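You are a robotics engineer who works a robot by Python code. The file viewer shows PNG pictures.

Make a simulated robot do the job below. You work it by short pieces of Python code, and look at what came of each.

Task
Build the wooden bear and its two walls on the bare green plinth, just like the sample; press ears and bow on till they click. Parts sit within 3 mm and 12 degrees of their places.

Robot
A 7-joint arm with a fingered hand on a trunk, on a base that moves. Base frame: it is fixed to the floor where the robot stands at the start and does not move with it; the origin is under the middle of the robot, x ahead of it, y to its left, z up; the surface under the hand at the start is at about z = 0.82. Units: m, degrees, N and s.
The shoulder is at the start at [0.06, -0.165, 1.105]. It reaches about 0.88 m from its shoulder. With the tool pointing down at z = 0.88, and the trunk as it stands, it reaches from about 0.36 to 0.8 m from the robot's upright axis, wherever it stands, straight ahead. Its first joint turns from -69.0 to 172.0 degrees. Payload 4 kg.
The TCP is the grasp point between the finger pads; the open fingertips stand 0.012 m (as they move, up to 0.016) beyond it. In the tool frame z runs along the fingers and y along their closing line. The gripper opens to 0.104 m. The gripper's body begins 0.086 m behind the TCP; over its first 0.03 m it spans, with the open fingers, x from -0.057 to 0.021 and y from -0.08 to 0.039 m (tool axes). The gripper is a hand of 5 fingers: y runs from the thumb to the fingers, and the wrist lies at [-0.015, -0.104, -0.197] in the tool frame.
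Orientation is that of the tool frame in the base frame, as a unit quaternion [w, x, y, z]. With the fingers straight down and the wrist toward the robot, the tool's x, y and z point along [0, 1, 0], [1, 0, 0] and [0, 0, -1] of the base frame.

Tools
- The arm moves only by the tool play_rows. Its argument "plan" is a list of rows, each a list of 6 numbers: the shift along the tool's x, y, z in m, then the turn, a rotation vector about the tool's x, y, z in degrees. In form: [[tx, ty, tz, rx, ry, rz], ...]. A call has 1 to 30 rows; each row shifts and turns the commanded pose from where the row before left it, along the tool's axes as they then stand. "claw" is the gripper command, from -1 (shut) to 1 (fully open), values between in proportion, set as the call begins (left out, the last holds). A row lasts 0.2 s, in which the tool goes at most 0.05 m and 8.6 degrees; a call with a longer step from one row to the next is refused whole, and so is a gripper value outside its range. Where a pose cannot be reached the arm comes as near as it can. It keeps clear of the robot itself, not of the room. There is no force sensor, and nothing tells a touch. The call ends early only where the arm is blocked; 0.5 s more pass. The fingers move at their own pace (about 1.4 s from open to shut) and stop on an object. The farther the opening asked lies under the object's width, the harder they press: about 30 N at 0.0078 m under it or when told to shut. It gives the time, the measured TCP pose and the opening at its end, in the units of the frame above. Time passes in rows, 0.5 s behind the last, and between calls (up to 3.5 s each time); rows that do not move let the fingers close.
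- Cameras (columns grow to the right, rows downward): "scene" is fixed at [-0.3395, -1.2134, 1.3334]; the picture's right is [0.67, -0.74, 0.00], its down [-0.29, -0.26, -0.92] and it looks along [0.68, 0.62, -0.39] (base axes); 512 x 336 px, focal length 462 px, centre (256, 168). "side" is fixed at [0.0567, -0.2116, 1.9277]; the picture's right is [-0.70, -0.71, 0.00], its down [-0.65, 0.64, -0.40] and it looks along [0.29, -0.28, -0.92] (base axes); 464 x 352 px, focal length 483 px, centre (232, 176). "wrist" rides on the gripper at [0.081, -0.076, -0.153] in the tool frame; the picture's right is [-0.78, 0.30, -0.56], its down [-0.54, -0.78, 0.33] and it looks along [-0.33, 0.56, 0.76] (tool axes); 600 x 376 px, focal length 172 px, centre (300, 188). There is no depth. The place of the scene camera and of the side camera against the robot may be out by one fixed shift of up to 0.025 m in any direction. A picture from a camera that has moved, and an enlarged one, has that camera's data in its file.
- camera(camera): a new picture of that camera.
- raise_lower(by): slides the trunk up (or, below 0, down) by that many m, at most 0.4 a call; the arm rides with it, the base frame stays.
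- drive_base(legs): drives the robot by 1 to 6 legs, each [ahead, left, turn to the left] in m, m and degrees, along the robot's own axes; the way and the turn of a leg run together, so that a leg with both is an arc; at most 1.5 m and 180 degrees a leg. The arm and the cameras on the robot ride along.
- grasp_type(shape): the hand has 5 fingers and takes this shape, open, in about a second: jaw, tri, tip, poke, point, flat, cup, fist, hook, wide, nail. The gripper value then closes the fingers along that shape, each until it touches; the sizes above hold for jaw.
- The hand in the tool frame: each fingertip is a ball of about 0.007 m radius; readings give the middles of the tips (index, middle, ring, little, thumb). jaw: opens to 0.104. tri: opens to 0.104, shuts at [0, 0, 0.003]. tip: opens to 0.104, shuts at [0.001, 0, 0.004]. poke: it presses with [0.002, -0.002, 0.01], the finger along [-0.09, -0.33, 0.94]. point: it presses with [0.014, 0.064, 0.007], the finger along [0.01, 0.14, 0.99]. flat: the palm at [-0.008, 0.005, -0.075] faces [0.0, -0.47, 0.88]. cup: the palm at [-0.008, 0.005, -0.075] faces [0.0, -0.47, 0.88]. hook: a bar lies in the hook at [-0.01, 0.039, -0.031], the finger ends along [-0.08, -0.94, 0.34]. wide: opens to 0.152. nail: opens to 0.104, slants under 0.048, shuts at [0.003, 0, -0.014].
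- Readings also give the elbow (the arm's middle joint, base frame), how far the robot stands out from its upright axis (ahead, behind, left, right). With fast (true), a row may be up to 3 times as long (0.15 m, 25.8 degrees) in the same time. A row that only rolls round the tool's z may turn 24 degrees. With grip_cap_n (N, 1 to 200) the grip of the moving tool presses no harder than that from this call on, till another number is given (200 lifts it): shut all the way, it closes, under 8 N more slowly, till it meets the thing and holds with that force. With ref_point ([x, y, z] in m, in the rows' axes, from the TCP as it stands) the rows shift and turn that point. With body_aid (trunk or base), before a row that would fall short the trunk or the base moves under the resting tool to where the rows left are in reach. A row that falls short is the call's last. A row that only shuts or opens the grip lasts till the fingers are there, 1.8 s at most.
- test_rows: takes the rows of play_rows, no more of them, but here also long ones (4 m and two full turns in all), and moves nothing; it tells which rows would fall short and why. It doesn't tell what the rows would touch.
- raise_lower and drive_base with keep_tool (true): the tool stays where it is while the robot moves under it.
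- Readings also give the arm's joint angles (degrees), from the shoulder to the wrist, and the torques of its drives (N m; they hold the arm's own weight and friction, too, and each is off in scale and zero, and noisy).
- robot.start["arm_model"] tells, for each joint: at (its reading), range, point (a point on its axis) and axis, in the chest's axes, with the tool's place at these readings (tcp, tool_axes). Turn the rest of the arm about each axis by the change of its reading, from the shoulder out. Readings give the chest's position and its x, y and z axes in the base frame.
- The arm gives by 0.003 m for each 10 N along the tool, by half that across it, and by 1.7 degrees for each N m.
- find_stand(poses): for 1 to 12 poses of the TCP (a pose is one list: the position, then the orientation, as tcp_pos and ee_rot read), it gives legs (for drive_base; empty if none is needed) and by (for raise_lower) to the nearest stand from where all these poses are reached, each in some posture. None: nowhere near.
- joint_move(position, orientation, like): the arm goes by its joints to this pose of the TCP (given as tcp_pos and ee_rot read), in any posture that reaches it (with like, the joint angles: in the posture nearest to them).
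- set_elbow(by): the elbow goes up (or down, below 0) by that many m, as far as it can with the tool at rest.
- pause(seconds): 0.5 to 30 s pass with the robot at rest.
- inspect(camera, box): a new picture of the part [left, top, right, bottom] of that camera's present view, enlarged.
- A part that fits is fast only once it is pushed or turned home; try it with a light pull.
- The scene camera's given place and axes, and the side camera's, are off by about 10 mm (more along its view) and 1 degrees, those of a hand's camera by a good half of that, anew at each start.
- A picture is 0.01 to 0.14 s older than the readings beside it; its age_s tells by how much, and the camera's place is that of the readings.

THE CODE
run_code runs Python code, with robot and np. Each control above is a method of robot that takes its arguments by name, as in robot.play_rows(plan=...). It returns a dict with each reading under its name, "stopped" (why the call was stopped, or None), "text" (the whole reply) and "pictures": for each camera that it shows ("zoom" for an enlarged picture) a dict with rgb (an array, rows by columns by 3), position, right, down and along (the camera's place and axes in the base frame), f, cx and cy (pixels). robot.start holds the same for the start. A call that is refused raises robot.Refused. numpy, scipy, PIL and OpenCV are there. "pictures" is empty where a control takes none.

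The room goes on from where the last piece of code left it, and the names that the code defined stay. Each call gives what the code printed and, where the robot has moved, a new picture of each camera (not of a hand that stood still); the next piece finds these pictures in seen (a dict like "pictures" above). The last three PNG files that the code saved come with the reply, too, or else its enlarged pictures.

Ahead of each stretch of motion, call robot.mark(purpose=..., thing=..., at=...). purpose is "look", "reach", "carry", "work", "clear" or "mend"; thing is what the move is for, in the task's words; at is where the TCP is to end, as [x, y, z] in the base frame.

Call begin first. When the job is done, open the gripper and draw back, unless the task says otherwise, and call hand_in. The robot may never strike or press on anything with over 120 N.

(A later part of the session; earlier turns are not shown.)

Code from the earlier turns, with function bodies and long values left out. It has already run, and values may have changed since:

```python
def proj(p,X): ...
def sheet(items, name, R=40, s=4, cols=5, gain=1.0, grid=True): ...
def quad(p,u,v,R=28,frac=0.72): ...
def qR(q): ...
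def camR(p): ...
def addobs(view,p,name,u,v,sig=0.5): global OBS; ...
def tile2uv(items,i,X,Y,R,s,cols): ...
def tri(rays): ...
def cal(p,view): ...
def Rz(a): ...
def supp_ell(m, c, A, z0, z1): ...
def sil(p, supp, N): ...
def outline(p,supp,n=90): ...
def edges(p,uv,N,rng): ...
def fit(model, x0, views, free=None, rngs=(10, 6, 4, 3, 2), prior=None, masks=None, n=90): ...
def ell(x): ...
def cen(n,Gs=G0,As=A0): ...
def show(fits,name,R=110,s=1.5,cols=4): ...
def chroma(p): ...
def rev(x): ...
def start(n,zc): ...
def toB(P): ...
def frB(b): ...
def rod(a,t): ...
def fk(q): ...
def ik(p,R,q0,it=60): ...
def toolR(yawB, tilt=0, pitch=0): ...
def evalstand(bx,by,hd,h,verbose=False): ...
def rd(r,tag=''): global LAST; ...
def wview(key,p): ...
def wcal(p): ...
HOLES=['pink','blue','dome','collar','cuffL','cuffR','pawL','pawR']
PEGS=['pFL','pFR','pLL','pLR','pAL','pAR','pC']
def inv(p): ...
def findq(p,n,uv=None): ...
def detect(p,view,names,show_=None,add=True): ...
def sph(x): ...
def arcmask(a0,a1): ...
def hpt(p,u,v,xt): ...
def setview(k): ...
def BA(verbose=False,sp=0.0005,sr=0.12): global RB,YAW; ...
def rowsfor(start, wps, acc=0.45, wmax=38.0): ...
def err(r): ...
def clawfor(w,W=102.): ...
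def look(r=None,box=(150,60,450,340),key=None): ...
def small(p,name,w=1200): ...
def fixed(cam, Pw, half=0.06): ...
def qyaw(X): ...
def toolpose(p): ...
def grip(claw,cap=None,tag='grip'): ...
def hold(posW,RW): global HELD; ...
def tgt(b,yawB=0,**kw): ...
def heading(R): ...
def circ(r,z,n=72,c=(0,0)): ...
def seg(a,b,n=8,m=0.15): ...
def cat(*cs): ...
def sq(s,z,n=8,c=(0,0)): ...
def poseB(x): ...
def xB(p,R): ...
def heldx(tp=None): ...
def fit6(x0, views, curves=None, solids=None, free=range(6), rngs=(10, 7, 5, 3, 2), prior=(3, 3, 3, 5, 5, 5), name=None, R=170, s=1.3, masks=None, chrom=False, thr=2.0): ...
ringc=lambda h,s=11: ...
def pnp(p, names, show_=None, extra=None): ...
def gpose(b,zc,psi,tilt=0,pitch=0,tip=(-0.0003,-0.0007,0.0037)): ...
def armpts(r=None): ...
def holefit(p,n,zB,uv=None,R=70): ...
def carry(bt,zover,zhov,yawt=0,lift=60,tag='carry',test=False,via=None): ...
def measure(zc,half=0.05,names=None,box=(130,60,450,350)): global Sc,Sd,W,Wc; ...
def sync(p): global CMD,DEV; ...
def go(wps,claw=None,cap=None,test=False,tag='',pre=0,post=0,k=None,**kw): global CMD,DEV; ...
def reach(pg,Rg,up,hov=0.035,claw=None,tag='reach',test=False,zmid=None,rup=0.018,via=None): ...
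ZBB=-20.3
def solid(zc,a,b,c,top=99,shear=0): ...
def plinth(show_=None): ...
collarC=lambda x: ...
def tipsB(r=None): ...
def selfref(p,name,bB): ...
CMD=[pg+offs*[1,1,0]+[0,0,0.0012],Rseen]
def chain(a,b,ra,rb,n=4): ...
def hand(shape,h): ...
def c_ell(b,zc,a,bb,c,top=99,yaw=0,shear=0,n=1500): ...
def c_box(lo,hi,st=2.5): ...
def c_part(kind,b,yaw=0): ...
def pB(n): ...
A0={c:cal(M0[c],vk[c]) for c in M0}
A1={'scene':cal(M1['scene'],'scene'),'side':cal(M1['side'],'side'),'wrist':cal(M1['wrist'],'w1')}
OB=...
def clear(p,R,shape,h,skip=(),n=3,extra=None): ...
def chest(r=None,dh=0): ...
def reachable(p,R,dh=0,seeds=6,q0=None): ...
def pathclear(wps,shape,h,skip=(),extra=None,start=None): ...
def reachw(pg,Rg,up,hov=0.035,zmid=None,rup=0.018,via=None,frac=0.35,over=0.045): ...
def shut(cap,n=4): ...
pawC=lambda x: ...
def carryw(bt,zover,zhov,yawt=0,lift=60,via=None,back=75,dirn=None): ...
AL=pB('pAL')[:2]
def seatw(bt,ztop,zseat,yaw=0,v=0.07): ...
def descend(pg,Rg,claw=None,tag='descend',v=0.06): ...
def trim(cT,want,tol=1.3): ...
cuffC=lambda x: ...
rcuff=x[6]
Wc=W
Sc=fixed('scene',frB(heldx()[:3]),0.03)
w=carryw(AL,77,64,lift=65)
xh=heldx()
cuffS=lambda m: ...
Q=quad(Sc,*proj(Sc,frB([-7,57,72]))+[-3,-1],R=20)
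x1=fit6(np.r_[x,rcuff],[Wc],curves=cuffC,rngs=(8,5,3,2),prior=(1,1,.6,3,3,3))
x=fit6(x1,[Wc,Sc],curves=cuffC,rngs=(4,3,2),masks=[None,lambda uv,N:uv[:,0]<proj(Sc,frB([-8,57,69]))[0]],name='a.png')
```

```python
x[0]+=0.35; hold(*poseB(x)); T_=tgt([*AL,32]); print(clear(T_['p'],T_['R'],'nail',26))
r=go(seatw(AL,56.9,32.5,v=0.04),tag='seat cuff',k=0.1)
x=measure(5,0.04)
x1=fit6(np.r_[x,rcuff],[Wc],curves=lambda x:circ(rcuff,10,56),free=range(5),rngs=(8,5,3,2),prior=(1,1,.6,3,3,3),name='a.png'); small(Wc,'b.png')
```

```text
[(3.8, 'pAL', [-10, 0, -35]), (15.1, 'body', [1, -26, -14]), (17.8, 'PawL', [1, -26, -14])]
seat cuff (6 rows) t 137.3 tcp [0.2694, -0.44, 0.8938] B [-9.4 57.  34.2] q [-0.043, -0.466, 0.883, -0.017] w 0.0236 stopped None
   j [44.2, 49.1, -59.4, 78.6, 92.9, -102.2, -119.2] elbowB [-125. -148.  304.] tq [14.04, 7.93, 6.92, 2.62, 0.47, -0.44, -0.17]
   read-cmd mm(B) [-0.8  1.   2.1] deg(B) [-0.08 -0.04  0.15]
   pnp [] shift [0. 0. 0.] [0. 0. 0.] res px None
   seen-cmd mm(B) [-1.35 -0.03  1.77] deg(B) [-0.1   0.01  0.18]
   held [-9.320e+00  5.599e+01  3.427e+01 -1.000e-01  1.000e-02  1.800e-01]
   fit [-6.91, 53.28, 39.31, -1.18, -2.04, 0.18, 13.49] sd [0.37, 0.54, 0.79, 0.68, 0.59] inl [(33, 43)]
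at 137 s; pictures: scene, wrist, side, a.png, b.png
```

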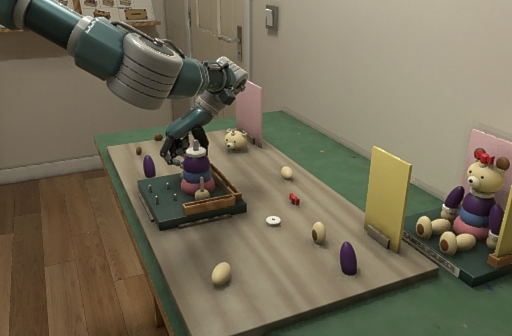

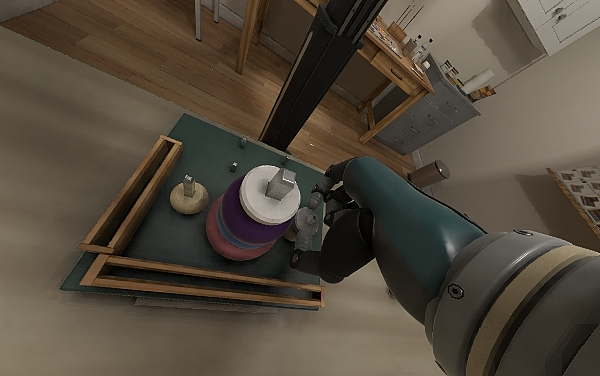

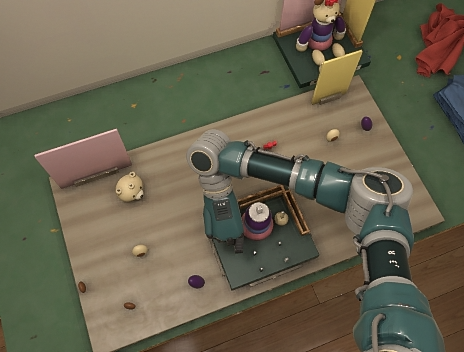

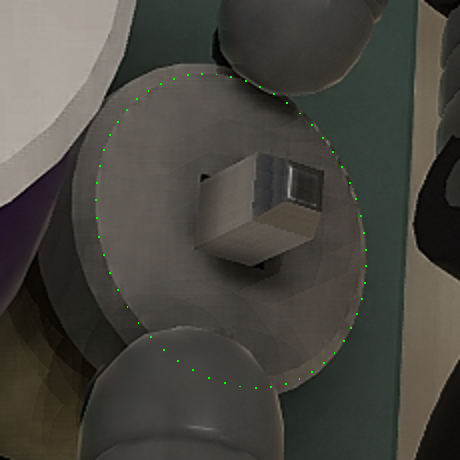

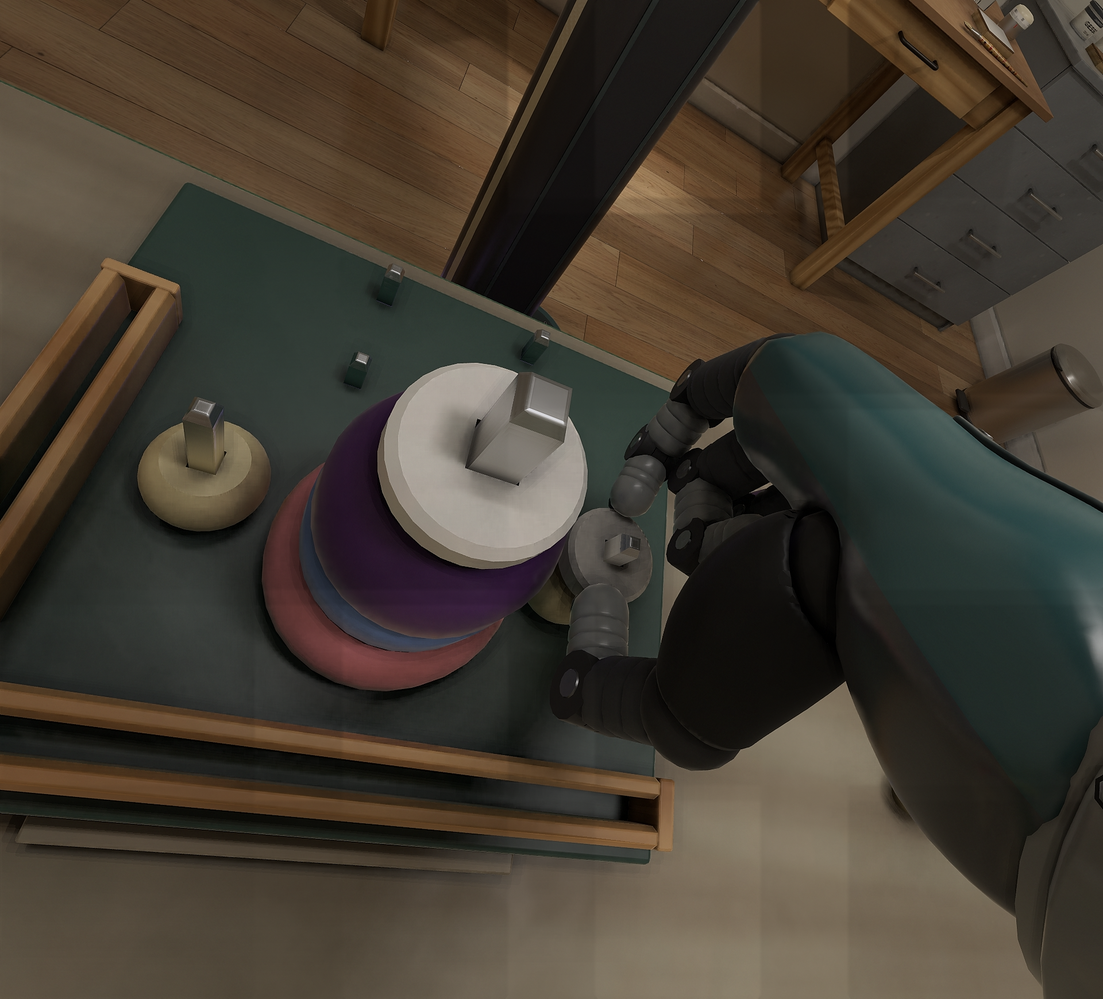

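```python
import inspect as _ins
names=['go','rd','grip','shut','clawfor','toolR','gpose','reachw','descend','trim','carryw','seatw','hold','tgt','heldx','heading','look','pnp','sync','toolpose','fixed','measure','holefit','fit6','circ','sq','seg','cat','cuffC','pawC','solid','small','sheet','proj','onz','ray','tri','plinth','tipsB','c_part','clear','pathclear','reachable','armpts','poseB']
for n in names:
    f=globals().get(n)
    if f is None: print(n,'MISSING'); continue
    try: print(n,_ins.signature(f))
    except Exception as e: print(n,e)
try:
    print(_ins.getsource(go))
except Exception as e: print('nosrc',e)
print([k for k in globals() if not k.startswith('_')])
```

```text
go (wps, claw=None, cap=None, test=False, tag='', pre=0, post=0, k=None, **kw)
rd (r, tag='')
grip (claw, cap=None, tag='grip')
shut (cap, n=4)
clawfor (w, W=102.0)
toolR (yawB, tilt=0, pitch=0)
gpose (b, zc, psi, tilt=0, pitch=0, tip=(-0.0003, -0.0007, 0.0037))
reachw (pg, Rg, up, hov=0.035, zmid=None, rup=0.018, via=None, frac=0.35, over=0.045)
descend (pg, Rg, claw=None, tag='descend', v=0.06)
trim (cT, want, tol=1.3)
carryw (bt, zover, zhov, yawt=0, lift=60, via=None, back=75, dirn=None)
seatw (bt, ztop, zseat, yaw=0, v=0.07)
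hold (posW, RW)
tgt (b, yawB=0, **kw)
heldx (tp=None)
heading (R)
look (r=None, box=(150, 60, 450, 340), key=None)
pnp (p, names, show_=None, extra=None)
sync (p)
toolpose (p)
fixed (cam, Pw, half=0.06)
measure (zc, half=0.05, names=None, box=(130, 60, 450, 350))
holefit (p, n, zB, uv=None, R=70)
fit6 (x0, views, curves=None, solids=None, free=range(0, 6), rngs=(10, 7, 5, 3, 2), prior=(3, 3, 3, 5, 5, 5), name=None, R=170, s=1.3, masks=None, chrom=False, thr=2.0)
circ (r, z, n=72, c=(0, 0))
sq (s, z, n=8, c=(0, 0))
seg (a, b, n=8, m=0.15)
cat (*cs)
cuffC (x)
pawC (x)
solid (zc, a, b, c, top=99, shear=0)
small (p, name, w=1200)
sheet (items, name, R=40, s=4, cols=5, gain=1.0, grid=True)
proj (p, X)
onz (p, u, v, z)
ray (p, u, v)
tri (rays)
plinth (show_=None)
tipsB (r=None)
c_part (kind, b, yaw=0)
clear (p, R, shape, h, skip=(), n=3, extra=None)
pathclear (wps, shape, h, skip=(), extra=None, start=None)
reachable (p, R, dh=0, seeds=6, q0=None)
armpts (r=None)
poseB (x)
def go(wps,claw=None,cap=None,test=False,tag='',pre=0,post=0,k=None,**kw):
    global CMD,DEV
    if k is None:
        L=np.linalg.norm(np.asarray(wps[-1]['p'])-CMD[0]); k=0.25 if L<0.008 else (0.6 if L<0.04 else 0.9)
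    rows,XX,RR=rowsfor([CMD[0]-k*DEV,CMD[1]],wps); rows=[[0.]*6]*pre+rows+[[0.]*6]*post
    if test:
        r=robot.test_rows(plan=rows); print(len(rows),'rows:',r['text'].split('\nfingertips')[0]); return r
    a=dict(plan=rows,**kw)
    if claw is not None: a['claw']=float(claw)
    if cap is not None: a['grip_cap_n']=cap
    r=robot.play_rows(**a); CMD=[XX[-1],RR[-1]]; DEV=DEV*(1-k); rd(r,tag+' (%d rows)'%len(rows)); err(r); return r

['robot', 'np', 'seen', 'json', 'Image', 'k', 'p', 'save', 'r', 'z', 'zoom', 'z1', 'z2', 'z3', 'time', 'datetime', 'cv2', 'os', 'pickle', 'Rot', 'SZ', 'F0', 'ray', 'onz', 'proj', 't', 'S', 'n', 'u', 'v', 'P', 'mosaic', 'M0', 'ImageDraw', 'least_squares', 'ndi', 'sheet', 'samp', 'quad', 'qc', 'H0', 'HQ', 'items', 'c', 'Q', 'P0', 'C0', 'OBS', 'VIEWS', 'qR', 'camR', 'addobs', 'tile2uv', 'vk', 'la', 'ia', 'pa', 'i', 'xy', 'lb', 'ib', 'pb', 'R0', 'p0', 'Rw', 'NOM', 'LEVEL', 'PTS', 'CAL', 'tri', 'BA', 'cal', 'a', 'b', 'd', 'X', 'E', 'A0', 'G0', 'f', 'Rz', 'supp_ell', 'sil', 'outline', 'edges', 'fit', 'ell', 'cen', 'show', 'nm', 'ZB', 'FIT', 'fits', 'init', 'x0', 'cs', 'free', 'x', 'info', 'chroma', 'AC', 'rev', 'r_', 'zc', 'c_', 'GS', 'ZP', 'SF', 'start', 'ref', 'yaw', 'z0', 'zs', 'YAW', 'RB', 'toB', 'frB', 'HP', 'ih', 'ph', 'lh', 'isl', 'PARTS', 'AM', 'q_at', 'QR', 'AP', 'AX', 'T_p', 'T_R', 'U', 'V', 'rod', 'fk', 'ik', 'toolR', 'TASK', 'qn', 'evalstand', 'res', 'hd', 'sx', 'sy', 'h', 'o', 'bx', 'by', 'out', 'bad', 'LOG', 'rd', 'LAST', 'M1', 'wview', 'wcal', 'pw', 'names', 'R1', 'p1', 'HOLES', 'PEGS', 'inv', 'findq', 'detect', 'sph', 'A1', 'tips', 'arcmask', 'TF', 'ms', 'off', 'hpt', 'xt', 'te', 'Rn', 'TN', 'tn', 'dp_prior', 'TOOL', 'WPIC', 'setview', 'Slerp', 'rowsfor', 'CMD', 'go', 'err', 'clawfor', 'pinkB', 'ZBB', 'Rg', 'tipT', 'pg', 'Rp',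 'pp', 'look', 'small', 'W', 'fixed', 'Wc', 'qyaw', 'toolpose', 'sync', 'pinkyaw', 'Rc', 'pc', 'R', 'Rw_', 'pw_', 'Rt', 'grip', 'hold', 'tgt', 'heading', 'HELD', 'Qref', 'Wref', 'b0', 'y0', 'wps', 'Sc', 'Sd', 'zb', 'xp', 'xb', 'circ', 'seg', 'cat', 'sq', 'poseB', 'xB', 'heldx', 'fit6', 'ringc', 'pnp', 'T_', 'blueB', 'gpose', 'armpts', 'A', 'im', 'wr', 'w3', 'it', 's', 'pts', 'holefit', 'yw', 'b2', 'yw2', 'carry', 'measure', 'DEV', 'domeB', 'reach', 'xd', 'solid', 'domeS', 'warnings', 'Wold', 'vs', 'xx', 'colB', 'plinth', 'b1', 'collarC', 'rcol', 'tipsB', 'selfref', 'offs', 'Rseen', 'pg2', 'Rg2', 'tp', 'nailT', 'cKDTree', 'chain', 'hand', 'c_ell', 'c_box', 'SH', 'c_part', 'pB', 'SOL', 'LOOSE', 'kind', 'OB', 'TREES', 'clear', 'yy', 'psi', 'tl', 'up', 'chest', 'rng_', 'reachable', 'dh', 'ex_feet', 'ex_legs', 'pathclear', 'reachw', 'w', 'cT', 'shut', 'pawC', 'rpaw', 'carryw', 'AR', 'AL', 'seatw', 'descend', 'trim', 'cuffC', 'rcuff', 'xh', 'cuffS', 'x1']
at 137 s; pictures: none, as the robot has not moved
```

```python
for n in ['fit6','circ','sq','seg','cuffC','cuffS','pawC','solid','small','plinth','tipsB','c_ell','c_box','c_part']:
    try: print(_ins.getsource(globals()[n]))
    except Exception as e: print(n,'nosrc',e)
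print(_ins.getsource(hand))
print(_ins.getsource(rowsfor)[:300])
print(LAST['text'])
Sc=fixed('scene',frB([0,30,50]),0.13); small(Sc,'a.png',1100)
W=look(); small(W,'b.png',1100)
small(A0,'c.png',1500)
```

```text
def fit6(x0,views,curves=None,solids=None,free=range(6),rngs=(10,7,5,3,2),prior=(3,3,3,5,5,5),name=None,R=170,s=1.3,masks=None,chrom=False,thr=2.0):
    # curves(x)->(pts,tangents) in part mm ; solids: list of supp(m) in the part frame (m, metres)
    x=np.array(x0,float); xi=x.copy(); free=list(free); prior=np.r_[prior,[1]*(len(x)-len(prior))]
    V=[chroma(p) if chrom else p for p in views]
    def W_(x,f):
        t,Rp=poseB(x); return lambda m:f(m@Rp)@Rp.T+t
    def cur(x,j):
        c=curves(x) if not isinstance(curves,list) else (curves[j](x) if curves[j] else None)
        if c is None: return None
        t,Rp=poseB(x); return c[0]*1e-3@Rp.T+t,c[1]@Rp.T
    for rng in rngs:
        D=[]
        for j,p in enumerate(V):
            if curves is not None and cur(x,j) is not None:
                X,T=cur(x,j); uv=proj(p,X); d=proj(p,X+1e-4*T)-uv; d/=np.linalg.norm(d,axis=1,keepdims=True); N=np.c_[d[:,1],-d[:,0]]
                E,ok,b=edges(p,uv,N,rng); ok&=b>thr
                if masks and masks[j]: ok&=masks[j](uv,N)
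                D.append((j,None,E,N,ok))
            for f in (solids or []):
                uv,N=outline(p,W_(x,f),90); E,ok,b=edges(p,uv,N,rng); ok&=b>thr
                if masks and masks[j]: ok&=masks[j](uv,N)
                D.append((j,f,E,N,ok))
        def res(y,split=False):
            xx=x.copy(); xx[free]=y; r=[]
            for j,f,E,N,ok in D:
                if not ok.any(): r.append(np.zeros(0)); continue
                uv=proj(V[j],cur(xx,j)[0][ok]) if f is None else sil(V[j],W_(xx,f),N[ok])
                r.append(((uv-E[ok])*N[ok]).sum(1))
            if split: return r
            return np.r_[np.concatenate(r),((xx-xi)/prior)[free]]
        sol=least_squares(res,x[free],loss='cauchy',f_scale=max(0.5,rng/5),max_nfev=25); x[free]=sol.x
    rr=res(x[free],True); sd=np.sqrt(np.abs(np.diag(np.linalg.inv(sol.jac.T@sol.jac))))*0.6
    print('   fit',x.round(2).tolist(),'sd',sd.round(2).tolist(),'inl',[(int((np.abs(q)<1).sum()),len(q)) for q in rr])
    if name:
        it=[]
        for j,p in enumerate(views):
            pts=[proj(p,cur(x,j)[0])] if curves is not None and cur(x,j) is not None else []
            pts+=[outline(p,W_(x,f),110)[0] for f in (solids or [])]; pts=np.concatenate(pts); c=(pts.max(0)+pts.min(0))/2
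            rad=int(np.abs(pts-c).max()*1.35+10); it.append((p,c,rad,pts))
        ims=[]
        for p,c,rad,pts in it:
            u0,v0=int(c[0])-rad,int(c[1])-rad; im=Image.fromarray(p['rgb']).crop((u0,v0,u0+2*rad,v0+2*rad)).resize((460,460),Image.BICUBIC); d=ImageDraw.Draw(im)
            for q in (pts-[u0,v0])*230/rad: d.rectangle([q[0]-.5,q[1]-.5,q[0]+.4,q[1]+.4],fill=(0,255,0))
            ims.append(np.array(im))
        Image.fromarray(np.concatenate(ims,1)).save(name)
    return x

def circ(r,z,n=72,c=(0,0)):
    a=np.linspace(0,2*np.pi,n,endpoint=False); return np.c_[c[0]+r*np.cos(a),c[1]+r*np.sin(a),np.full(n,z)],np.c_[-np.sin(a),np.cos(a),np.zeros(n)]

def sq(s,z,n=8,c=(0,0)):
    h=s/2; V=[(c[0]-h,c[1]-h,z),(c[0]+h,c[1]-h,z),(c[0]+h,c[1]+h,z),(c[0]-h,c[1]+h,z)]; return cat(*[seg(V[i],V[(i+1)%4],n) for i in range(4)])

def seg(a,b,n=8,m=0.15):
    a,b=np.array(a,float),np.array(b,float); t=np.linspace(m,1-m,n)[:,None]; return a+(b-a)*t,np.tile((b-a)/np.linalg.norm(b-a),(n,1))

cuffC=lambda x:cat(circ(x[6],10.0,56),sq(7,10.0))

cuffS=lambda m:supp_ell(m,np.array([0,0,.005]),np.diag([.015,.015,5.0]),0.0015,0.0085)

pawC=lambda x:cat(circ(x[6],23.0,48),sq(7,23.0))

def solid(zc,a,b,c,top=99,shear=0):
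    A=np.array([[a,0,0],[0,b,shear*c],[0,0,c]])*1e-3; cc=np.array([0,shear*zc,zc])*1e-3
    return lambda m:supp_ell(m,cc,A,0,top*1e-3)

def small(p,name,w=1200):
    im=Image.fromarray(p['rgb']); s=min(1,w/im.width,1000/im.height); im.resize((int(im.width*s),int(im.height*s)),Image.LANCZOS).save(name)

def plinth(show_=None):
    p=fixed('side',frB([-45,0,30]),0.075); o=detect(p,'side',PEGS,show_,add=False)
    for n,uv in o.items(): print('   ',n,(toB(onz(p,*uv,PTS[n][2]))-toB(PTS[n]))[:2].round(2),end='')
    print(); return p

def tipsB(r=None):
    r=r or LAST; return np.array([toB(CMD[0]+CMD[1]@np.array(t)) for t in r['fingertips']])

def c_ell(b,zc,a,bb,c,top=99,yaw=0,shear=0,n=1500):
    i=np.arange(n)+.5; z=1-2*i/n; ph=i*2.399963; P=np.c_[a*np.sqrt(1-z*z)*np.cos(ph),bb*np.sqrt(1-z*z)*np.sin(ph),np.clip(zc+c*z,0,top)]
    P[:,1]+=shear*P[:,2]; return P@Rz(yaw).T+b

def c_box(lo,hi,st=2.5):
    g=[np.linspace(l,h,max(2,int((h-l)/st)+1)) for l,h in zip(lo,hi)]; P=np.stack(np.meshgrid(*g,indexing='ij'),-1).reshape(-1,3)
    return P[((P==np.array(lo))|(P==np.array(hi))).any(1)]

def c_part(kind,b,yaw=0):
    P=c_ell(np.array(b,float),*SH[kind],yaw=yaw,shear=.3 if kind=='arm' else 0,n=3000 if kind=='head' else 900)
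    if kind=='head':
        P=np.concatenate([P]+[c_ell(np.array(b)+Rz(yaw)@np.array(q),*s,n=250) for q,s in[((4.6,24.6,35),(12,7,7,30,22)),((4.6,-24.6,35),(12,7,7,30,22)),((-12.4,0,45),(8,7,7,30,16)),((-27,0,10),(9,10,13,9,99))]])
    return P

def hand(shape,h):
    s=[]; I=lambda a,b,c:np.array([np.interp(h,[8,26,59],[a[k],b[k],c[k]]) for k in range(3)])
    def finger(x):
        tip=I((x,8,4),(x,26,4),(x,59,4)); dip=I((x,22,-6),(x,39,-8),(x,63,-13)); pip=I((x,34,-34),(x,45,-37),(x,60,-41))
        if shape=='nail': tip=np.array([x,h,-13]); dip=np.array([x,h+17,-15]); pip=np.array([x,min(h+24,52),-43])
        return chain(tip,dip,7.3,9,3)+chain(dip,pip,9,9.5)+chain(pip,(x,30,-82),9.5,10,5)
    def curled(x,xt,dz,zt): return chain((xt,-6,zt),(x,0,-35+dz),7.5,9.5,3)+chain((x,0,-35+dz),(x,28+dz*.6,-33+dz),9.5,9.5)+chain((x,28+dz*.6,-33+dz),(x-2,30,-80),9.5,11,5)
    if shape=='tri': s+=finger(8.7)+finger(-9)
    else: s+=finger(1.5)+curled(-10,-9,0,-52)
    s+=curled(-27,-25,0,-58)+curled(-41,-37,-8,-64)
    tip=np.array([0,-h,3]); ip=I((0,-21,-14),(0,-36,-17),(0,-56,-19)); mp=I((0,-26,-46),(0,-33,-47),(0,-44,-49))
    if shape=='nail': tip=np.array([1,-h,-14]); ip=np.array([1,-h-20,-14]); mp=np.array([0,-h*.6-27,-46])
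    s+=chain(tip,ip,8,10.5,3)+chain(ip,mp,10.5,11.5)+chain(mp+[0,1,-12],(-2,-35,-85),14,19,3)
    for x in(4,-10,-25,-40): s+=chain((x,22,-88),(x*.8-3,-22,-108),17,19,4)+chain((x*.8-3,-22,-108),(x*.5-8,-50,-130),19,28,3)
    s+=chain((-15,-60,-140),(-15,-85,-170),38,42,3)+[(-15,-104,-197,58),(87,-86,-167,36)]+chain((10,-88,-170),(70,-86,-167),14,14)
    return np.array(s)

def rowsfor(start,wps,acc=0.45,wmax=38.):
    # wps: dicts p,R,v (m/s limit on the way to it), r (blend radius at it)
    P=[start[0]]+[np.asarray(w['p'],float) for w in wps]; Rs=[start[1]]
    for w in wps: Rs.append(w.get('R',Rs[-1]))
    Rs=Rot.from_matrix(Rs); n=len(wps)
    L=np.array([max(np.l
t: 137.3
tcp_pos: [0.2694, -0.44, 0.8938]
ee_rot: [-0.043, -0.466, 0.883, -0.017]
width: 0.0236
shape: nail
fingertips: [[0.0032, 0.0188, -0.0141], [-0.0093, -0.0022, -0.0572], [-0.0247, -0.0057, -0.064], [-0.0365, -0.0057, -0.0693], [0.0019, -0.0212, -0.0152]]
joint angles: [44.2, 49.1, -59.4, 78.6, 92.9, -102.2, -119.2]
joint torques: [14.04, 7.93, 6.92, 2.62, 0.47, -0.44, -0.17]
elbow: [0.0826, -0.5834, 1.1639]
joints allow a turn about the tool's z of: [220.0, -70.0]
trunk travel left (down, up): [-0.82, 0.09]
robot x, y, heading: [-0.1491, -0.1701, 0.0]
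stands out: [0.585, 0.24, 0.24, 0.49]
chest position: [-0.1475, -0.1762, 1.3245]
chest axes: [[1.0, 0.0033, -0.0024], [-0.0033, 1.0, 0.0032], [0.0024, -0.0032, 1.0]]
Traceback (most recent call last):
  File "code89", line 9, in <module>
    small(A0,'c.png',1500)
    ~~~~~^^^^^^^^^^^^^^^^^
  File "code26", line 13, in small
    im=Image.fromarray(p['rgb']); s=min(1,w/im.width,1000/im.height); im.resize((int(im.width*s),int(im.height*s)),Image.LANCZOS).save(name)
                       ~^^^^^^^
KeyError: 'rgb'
at 137 s; pictures: a.png, b.png
```

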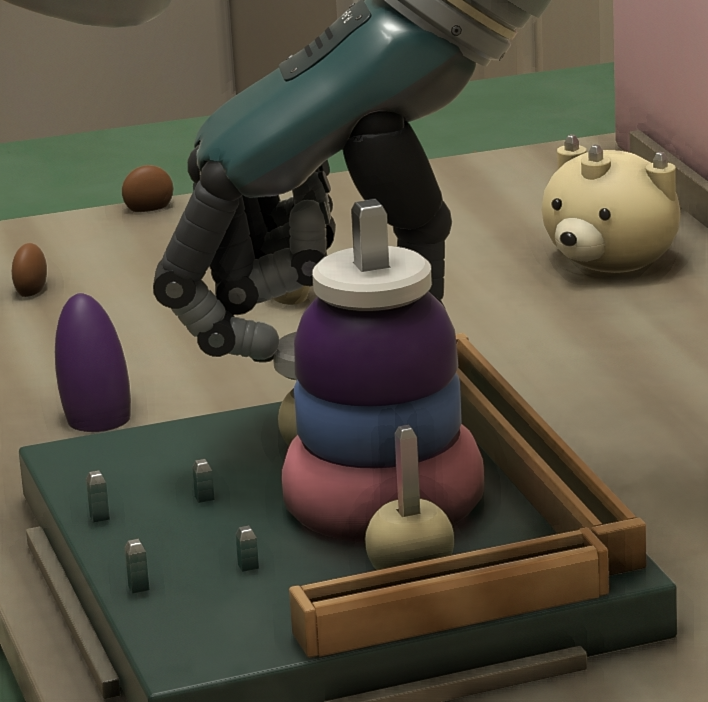

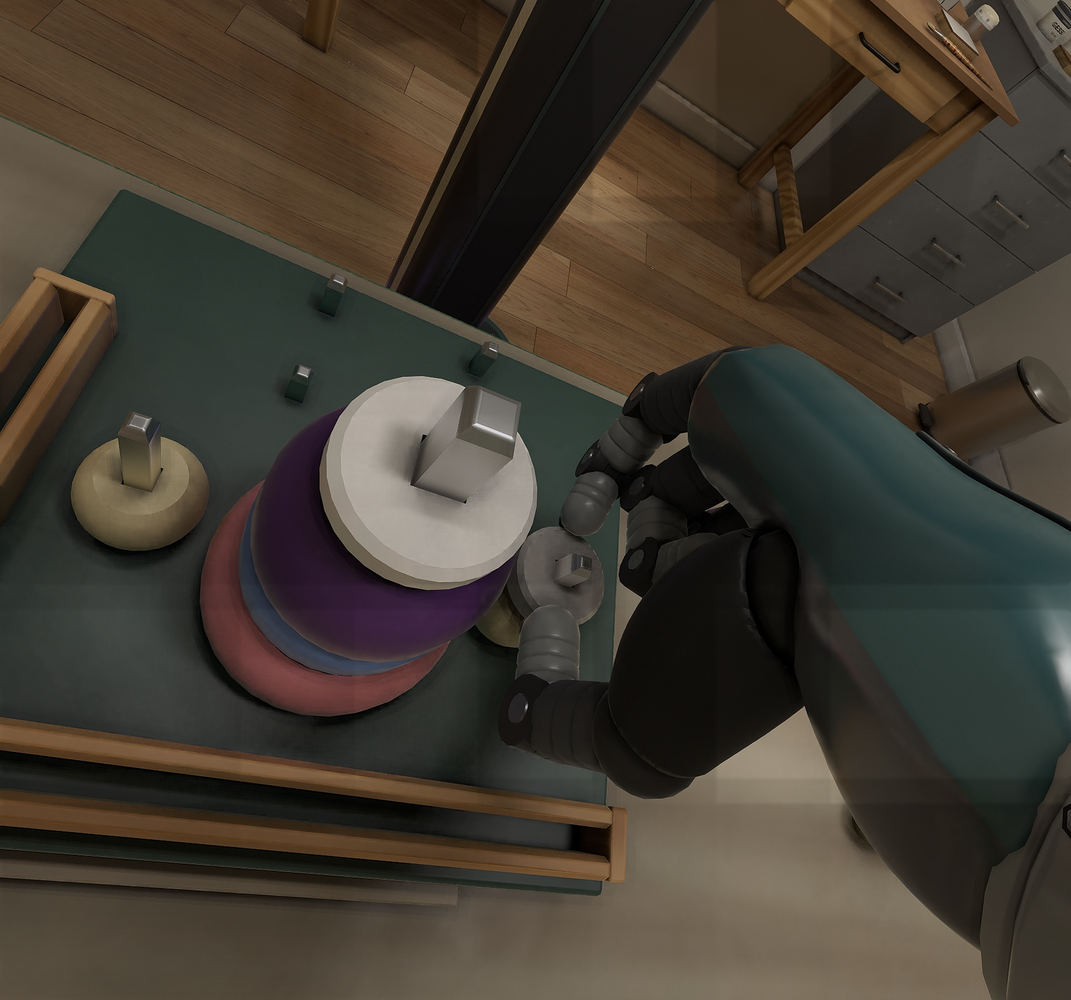

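```python
print(A0.keys(),A1.keys())
small(A0['scene'],'a.png',1500); small(A0['side'],'b.png',1300)
print(heldx().round(2))
```

```text
dict_keys(['scene', 'side', 'wrist']) dict_keys(['scene', 'side', 'wrist'])
[-9.320e+00  5.599e+01  3.427e+01 -1.000e-01  1.000e-02  1.800e-01]
at 137 s; pictures: a.png, b.png
```

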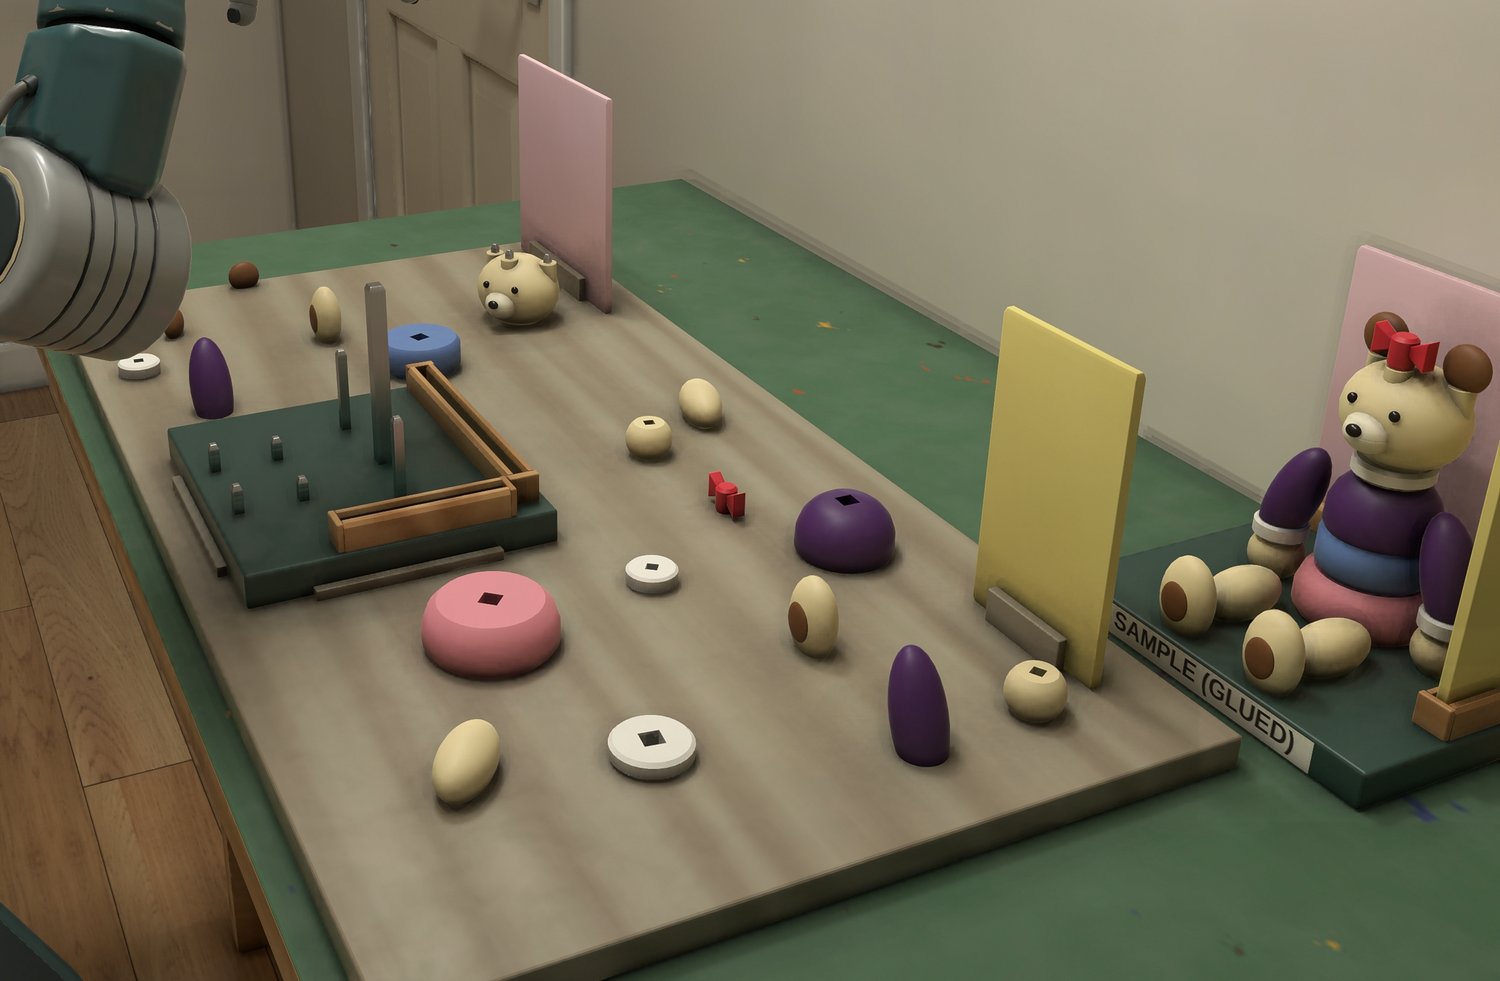

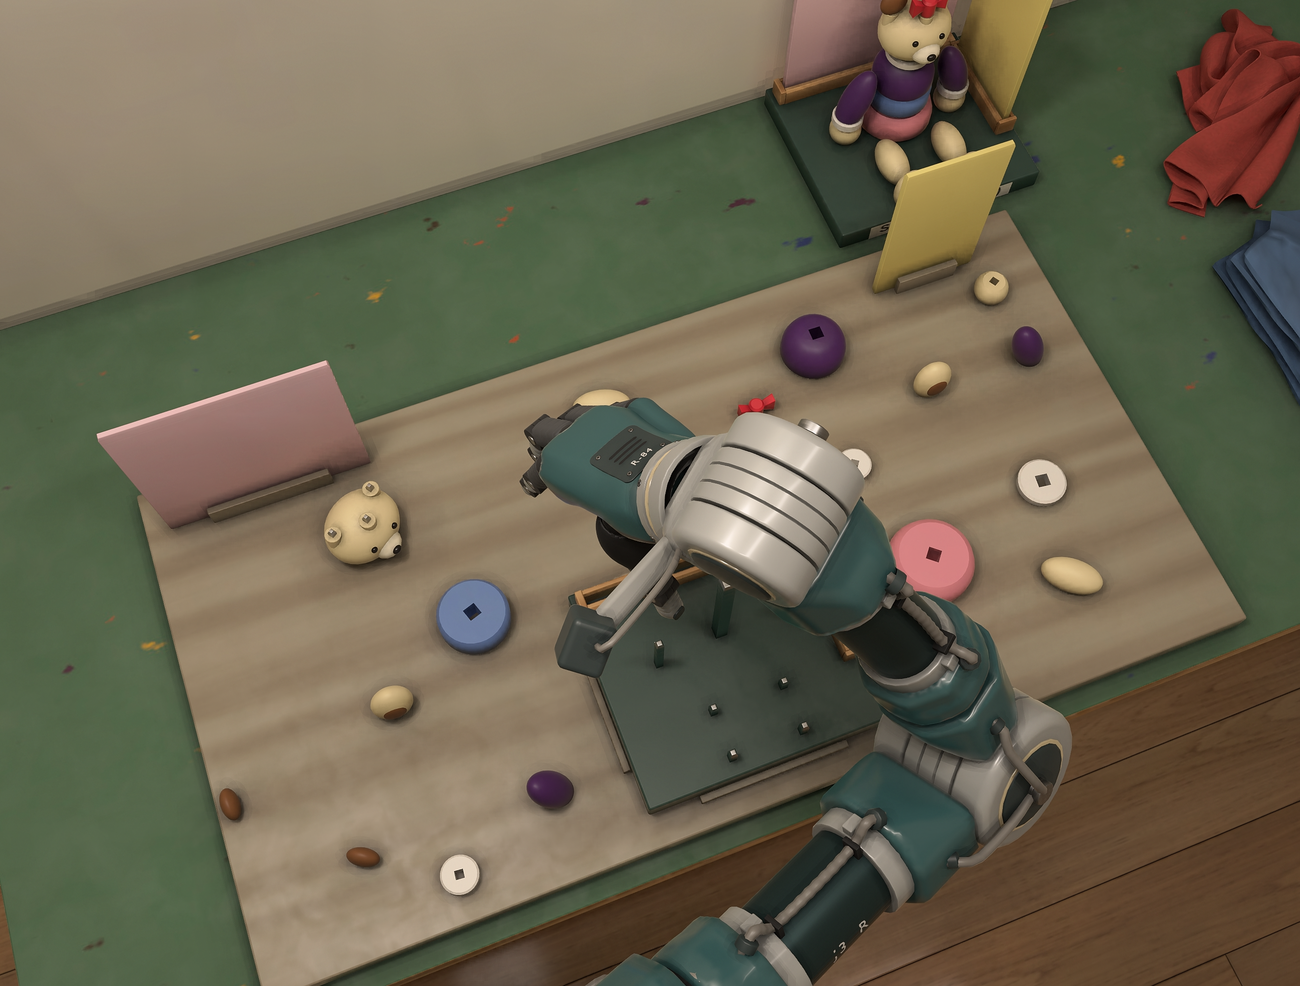

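```python
robot.mark(purpose='clear',thing='cuff',at=(CMD[0]+[0,0,0.06]).round(4).tolist())
r=grip(clawfor(40,104))
W=look(); Wc=pnp(W,HOLES+PEGS); sync(Wc)
Sc=fixed('scene',frB([*AL,35]),0.06)
x=fit6([*AL,24.65,0,0,0,rcuff],[Wc],curves=cuffC,free=[2,5],name='a.png',prior=(3,3,8,5,5,5))
small(Sc,'b.png',700)
```

```text
grip t 138.8 tcp [0.2694, -0.4403, 0.8941] B [-9.3 56.8 34.5] q [-0.043, -0.466, 0.883, -0.017] w 0.0406 stopped None
   j [44.3, 49.2, -59.3, 78.6, 92.9, -102.2, -119.2] elbowB [-125. -148.  304.] tq [14.41, 8.08, 6.99, 2.03, 0.53, -0.54, -0.12]
   read-cmd mm(B) [0.7 0.7 0.6] deg(B) [ 0.01 -0.04 -0.03]
   tips [[1.6, 27.6, -12.9], [-7.8, -4.2, -47.0], [-25.4, -6.8, -56.9], [-35.6, -9.1, -62.9], [1.3, -27.8, -15.0]]
   pnp [] shift [0. 0. 0.] [0. 0. 0.] res px None
   seen-cmd mm(B) [ 0.14 -0.28  0.3 ] deg(B) [-0.01 -0.03 -0.01]
   fit [-7.96, 56.01, 24.02, 0.0, 0.0, -25.01, 13.49] sd [0.08, 1.26] inl [(34, 51)]
at 139 s; pictures: scene, wrist, side, a.png, b.png
```

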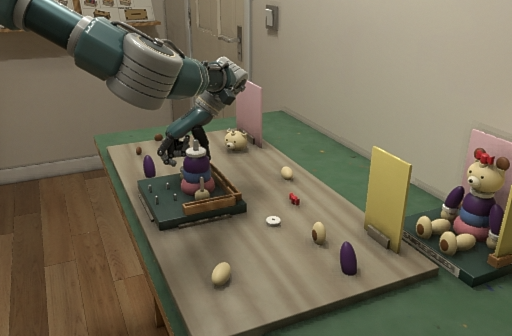

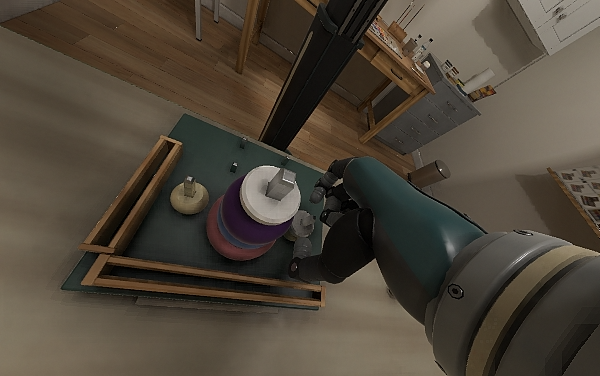

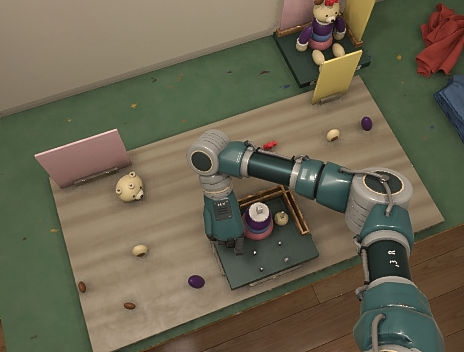

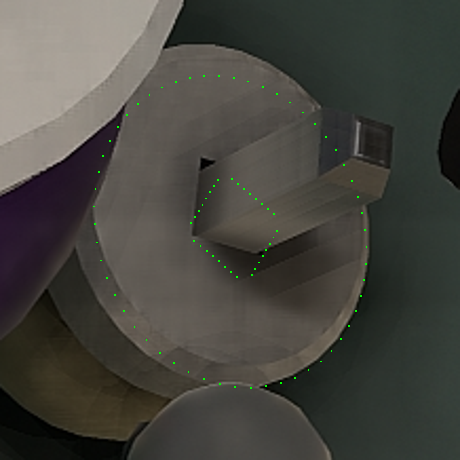

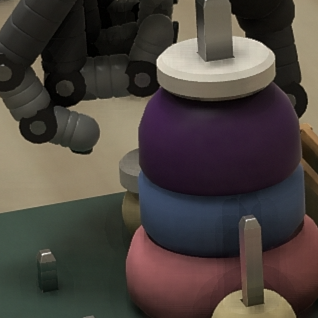

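```python
OB['CuffL']=c_part('cuff',[*AL,24.65])
bc=np.array([102.7,-169.5]); psi=53.2
nT=(0.0026,-0.0007,-0.0137)
pg,Rg=gpose(bc,ZBB+11.5,psi,tip=nT)
print(reachable(pg,Rg)); print(clear(pg,Rg,'nail',28,skip=('cuffR',),n=4))
via=[dict(p=frB([60,40,135]),R=toolR(135),r=0.05),dict(p=frB([100,-100,120]),R=toolR(75),r=0.05)]
wps=reachw(pg,Rg,0.075,hov=0.040,via=via,over=0.03)
pathclear(wps,'nail',28,skip=('cuffR',)); r=go(wps,test=True)
```

```text
([5.0, 41.0, 23.0, 61.0, 71.0, -72.0, -73.0], np.float64(0.0), 43, [-253.0, -185.0, 217.0])
[(1.3, 'board', None), (38.9, 'bow', [2, 47, -24]), (47.7, 'footR', [-41, 0, -43]), (56.8, 'plinth', [2, 47, -24])]
   path [('pAL', (5.4, np.float64(0.0))), ('CuffL', (9.8, np.float64(0.0))), ('body', (15.1, np.float64(0.0))), ('slotB', (20.3, np.float64(0.0))), ('PawL', (23.8, np.float64(0.5)))]
21 rows: every row is in reach
at 139 s; pictures: scene, wrist, side
```

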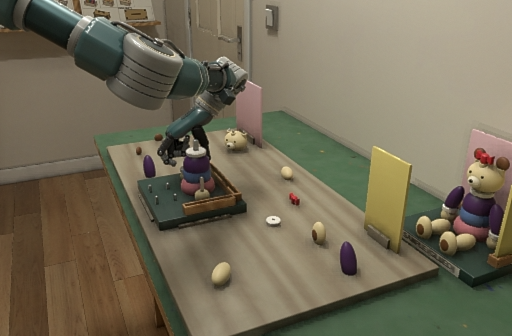

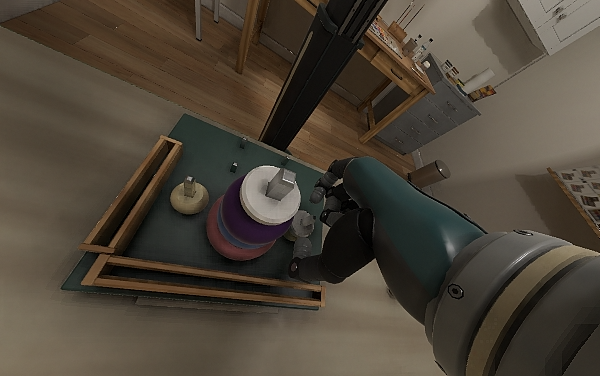

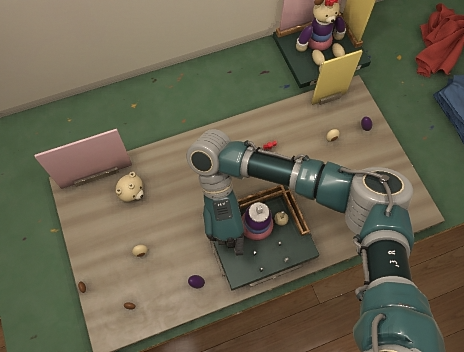

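```python
robot.mark(purpose='reach',thing='cuff',at=pg.round(4).tolist())
r=go(wps,tag='to cuffR',post=1)
W=look(); Wc=pnp(W,HOLES+PEGS); sync(Wc)
b,yw=holefit(Wc,np.r_[bc,0],ZBB+10)
Sc=fixed('scene',frB([*bc,ZBB+5]),0.05); Sd=fixed('side',frB([*bc,ZBB+5]),0.05)
x=fit6([b[0],b[1],ZBB,0,0,-36.8,rcuff],[Wc,Sc],curves=cuffC,free=[0,1,5],name='a.png')
small(W,'b.png',1000)
Sl=fixed('side',frB([-8,10,40]),0.085); small(Sl,'c.png',700)
```

```text
to cuffR (22 rows) t 143.4 tcp [0.288, -0.6937, 0.8735] B [ 106.7 -169.3   13.9] q [-0.002, 0.5, 0.866, 0.002] w 0.0409 stopped None
   j [13.3, 77.2, -43.0, 68.0, 131.6, -38.7, -74.8] elbowB [-218. -277.  380.] tq [7.73, 19.56, 7.63, 0.29, 0.41, 0.22, -0.09]
   read-cmd mm(B) [ 1.5  1.2 -3.6] deg(B) [ 0.26  0.2  -0.24]
   pnp ['pAR'] shift [0.13 0.04 0.09] [0.   0.   0.01] res px 0.01
   seen-cmd mm(B) [ 1.46  0.14 -2.9 ] deg(B) [ 0.26  0.16 -0.2 ]
   hole [ 102.39 -168.97  -10.3 ] yaw -36.59 sides [7.01 6.94 6.89 6.97]
   fit [102.45, -169.0, -20.3, 0.0, 0.0, -36.66, 13.49] sd [0.03, 0.03, 0.96] inl [(71, 83), (83, 86)]
at 143 s; pictures: scene, wrist, side, a.png, b.png, c.png
```

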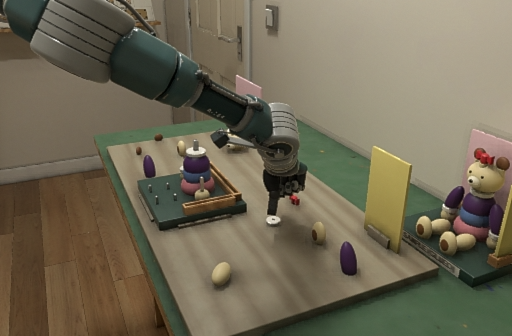

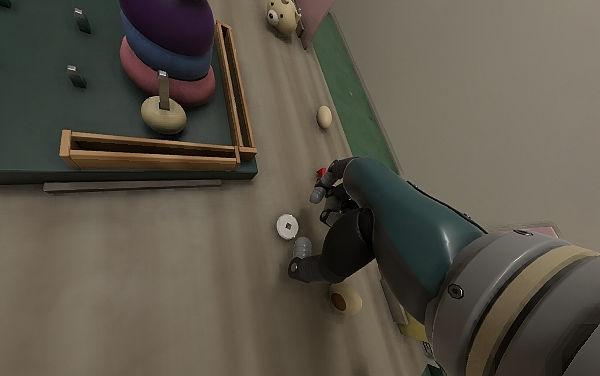

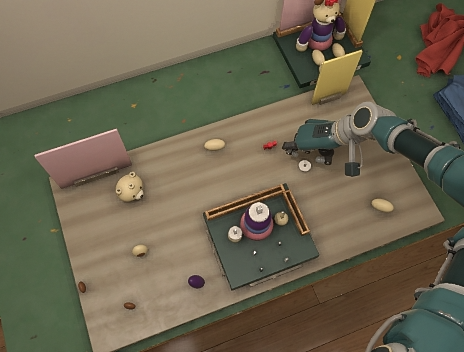

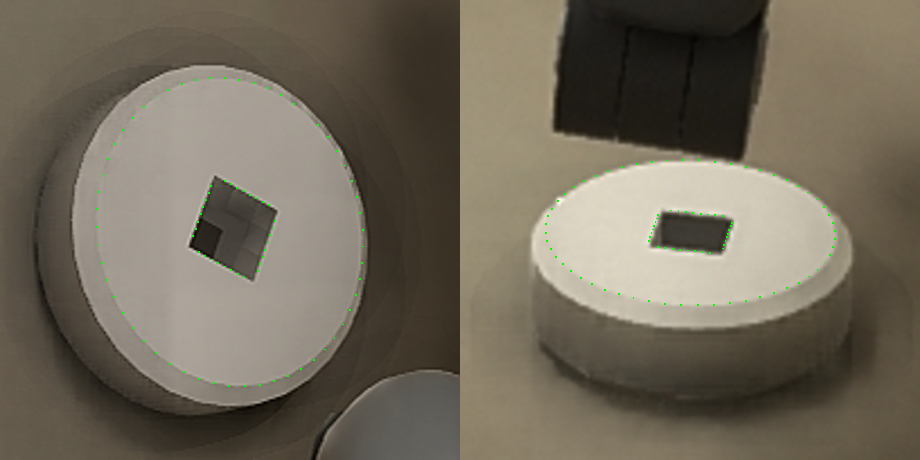

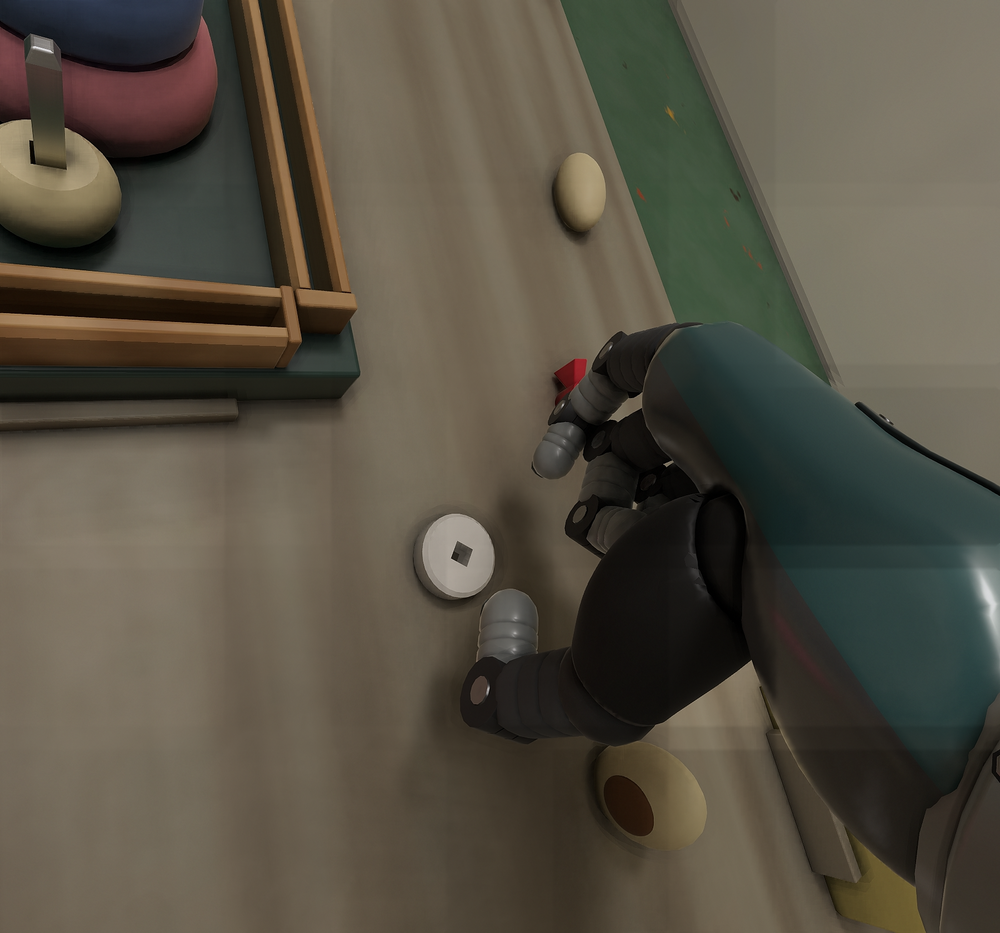

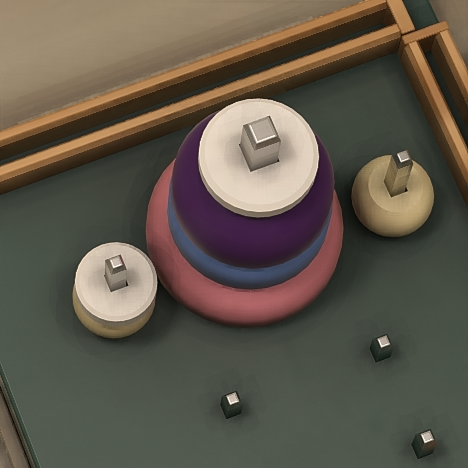

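```python
x1=fit6([*AL,24.65,0,0,0,rcuff],[Sl],curves=cuffC,free=[2,5],prior=(3,3,8,5,5,5))
bc=x[:2].copy(); ycuff=x[5]; psi=ycuff+90
pg,Rg=gpose(bc,ZBB+11.5,psi,tip=nT)
r=descend(pg,Rg)
W=look(); Wc=pnp(W,HOLES+PEGS); sync(Wc)
cT=CMD[1].T@(frB([*bc,ZBB+5])-CMD[0])*1e3; print('cuff centre in tool',cT.round(2)); print(tipsB()[[0,4]].round(1),'tips over board',(tipsB()[[0,4],2]-ZBB).round(1))
Sc=fixed('scene',frB([*bc,ZBB+5]),0.05)
x=fit6([*bc,ZBB,0,0,ycuff,rcuff],[Wc,Sc],curves=cuffC,free=[0,1,5],name='a.png')
```

```text
fit [-7.96, 56.01, 28.04, 0.0, 0.0, 0.97, 13.49] sd [0.23, 2.26] inl [(45, 64)]
descend (5 rows) t 144.9 tcp [0.2837, -0.6938, 0.8381] B [ 102.7 -171.1  -21.5] q [0.0, 0.496, 0.869, -0.003] w 0.0409 stopped None
   j [15.0, 72.5, -45.6, 62.7, 132.1, -38.2, -79.4] elbowB [-214. -265.  357.] tq [8.3, 19.13, 7.2, 0.76, 0.41, 0.15, -0.05]
   read-cmd mm(B) [-2.2 -1.1  1. ] deg(B) [-0.34  0.04  0.18]
   pnp [] shift [0. 0. 0.] [0. 0. 0.] res px None
   seen-cmd mm(B) [-1.45 -0.84  0.91] deg(B) [-0.35  0.02  0.25]
cuff centre in tool [ 1.91  0.81 -6.3 ]
[[ 118.6 -147.6   -8.8]
 [  86.  -192.3   -6.5]] tips over board [11.5 13.8]
   fit [101.85, -169.29, -20.3, 0.0, 0.0, -36.57, 13.49] sd [0.03, 0.02, 0.82] inl [(69, 78), (15, 41)]
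at 145 s; pictures: scene, wrist, side, a.png
```

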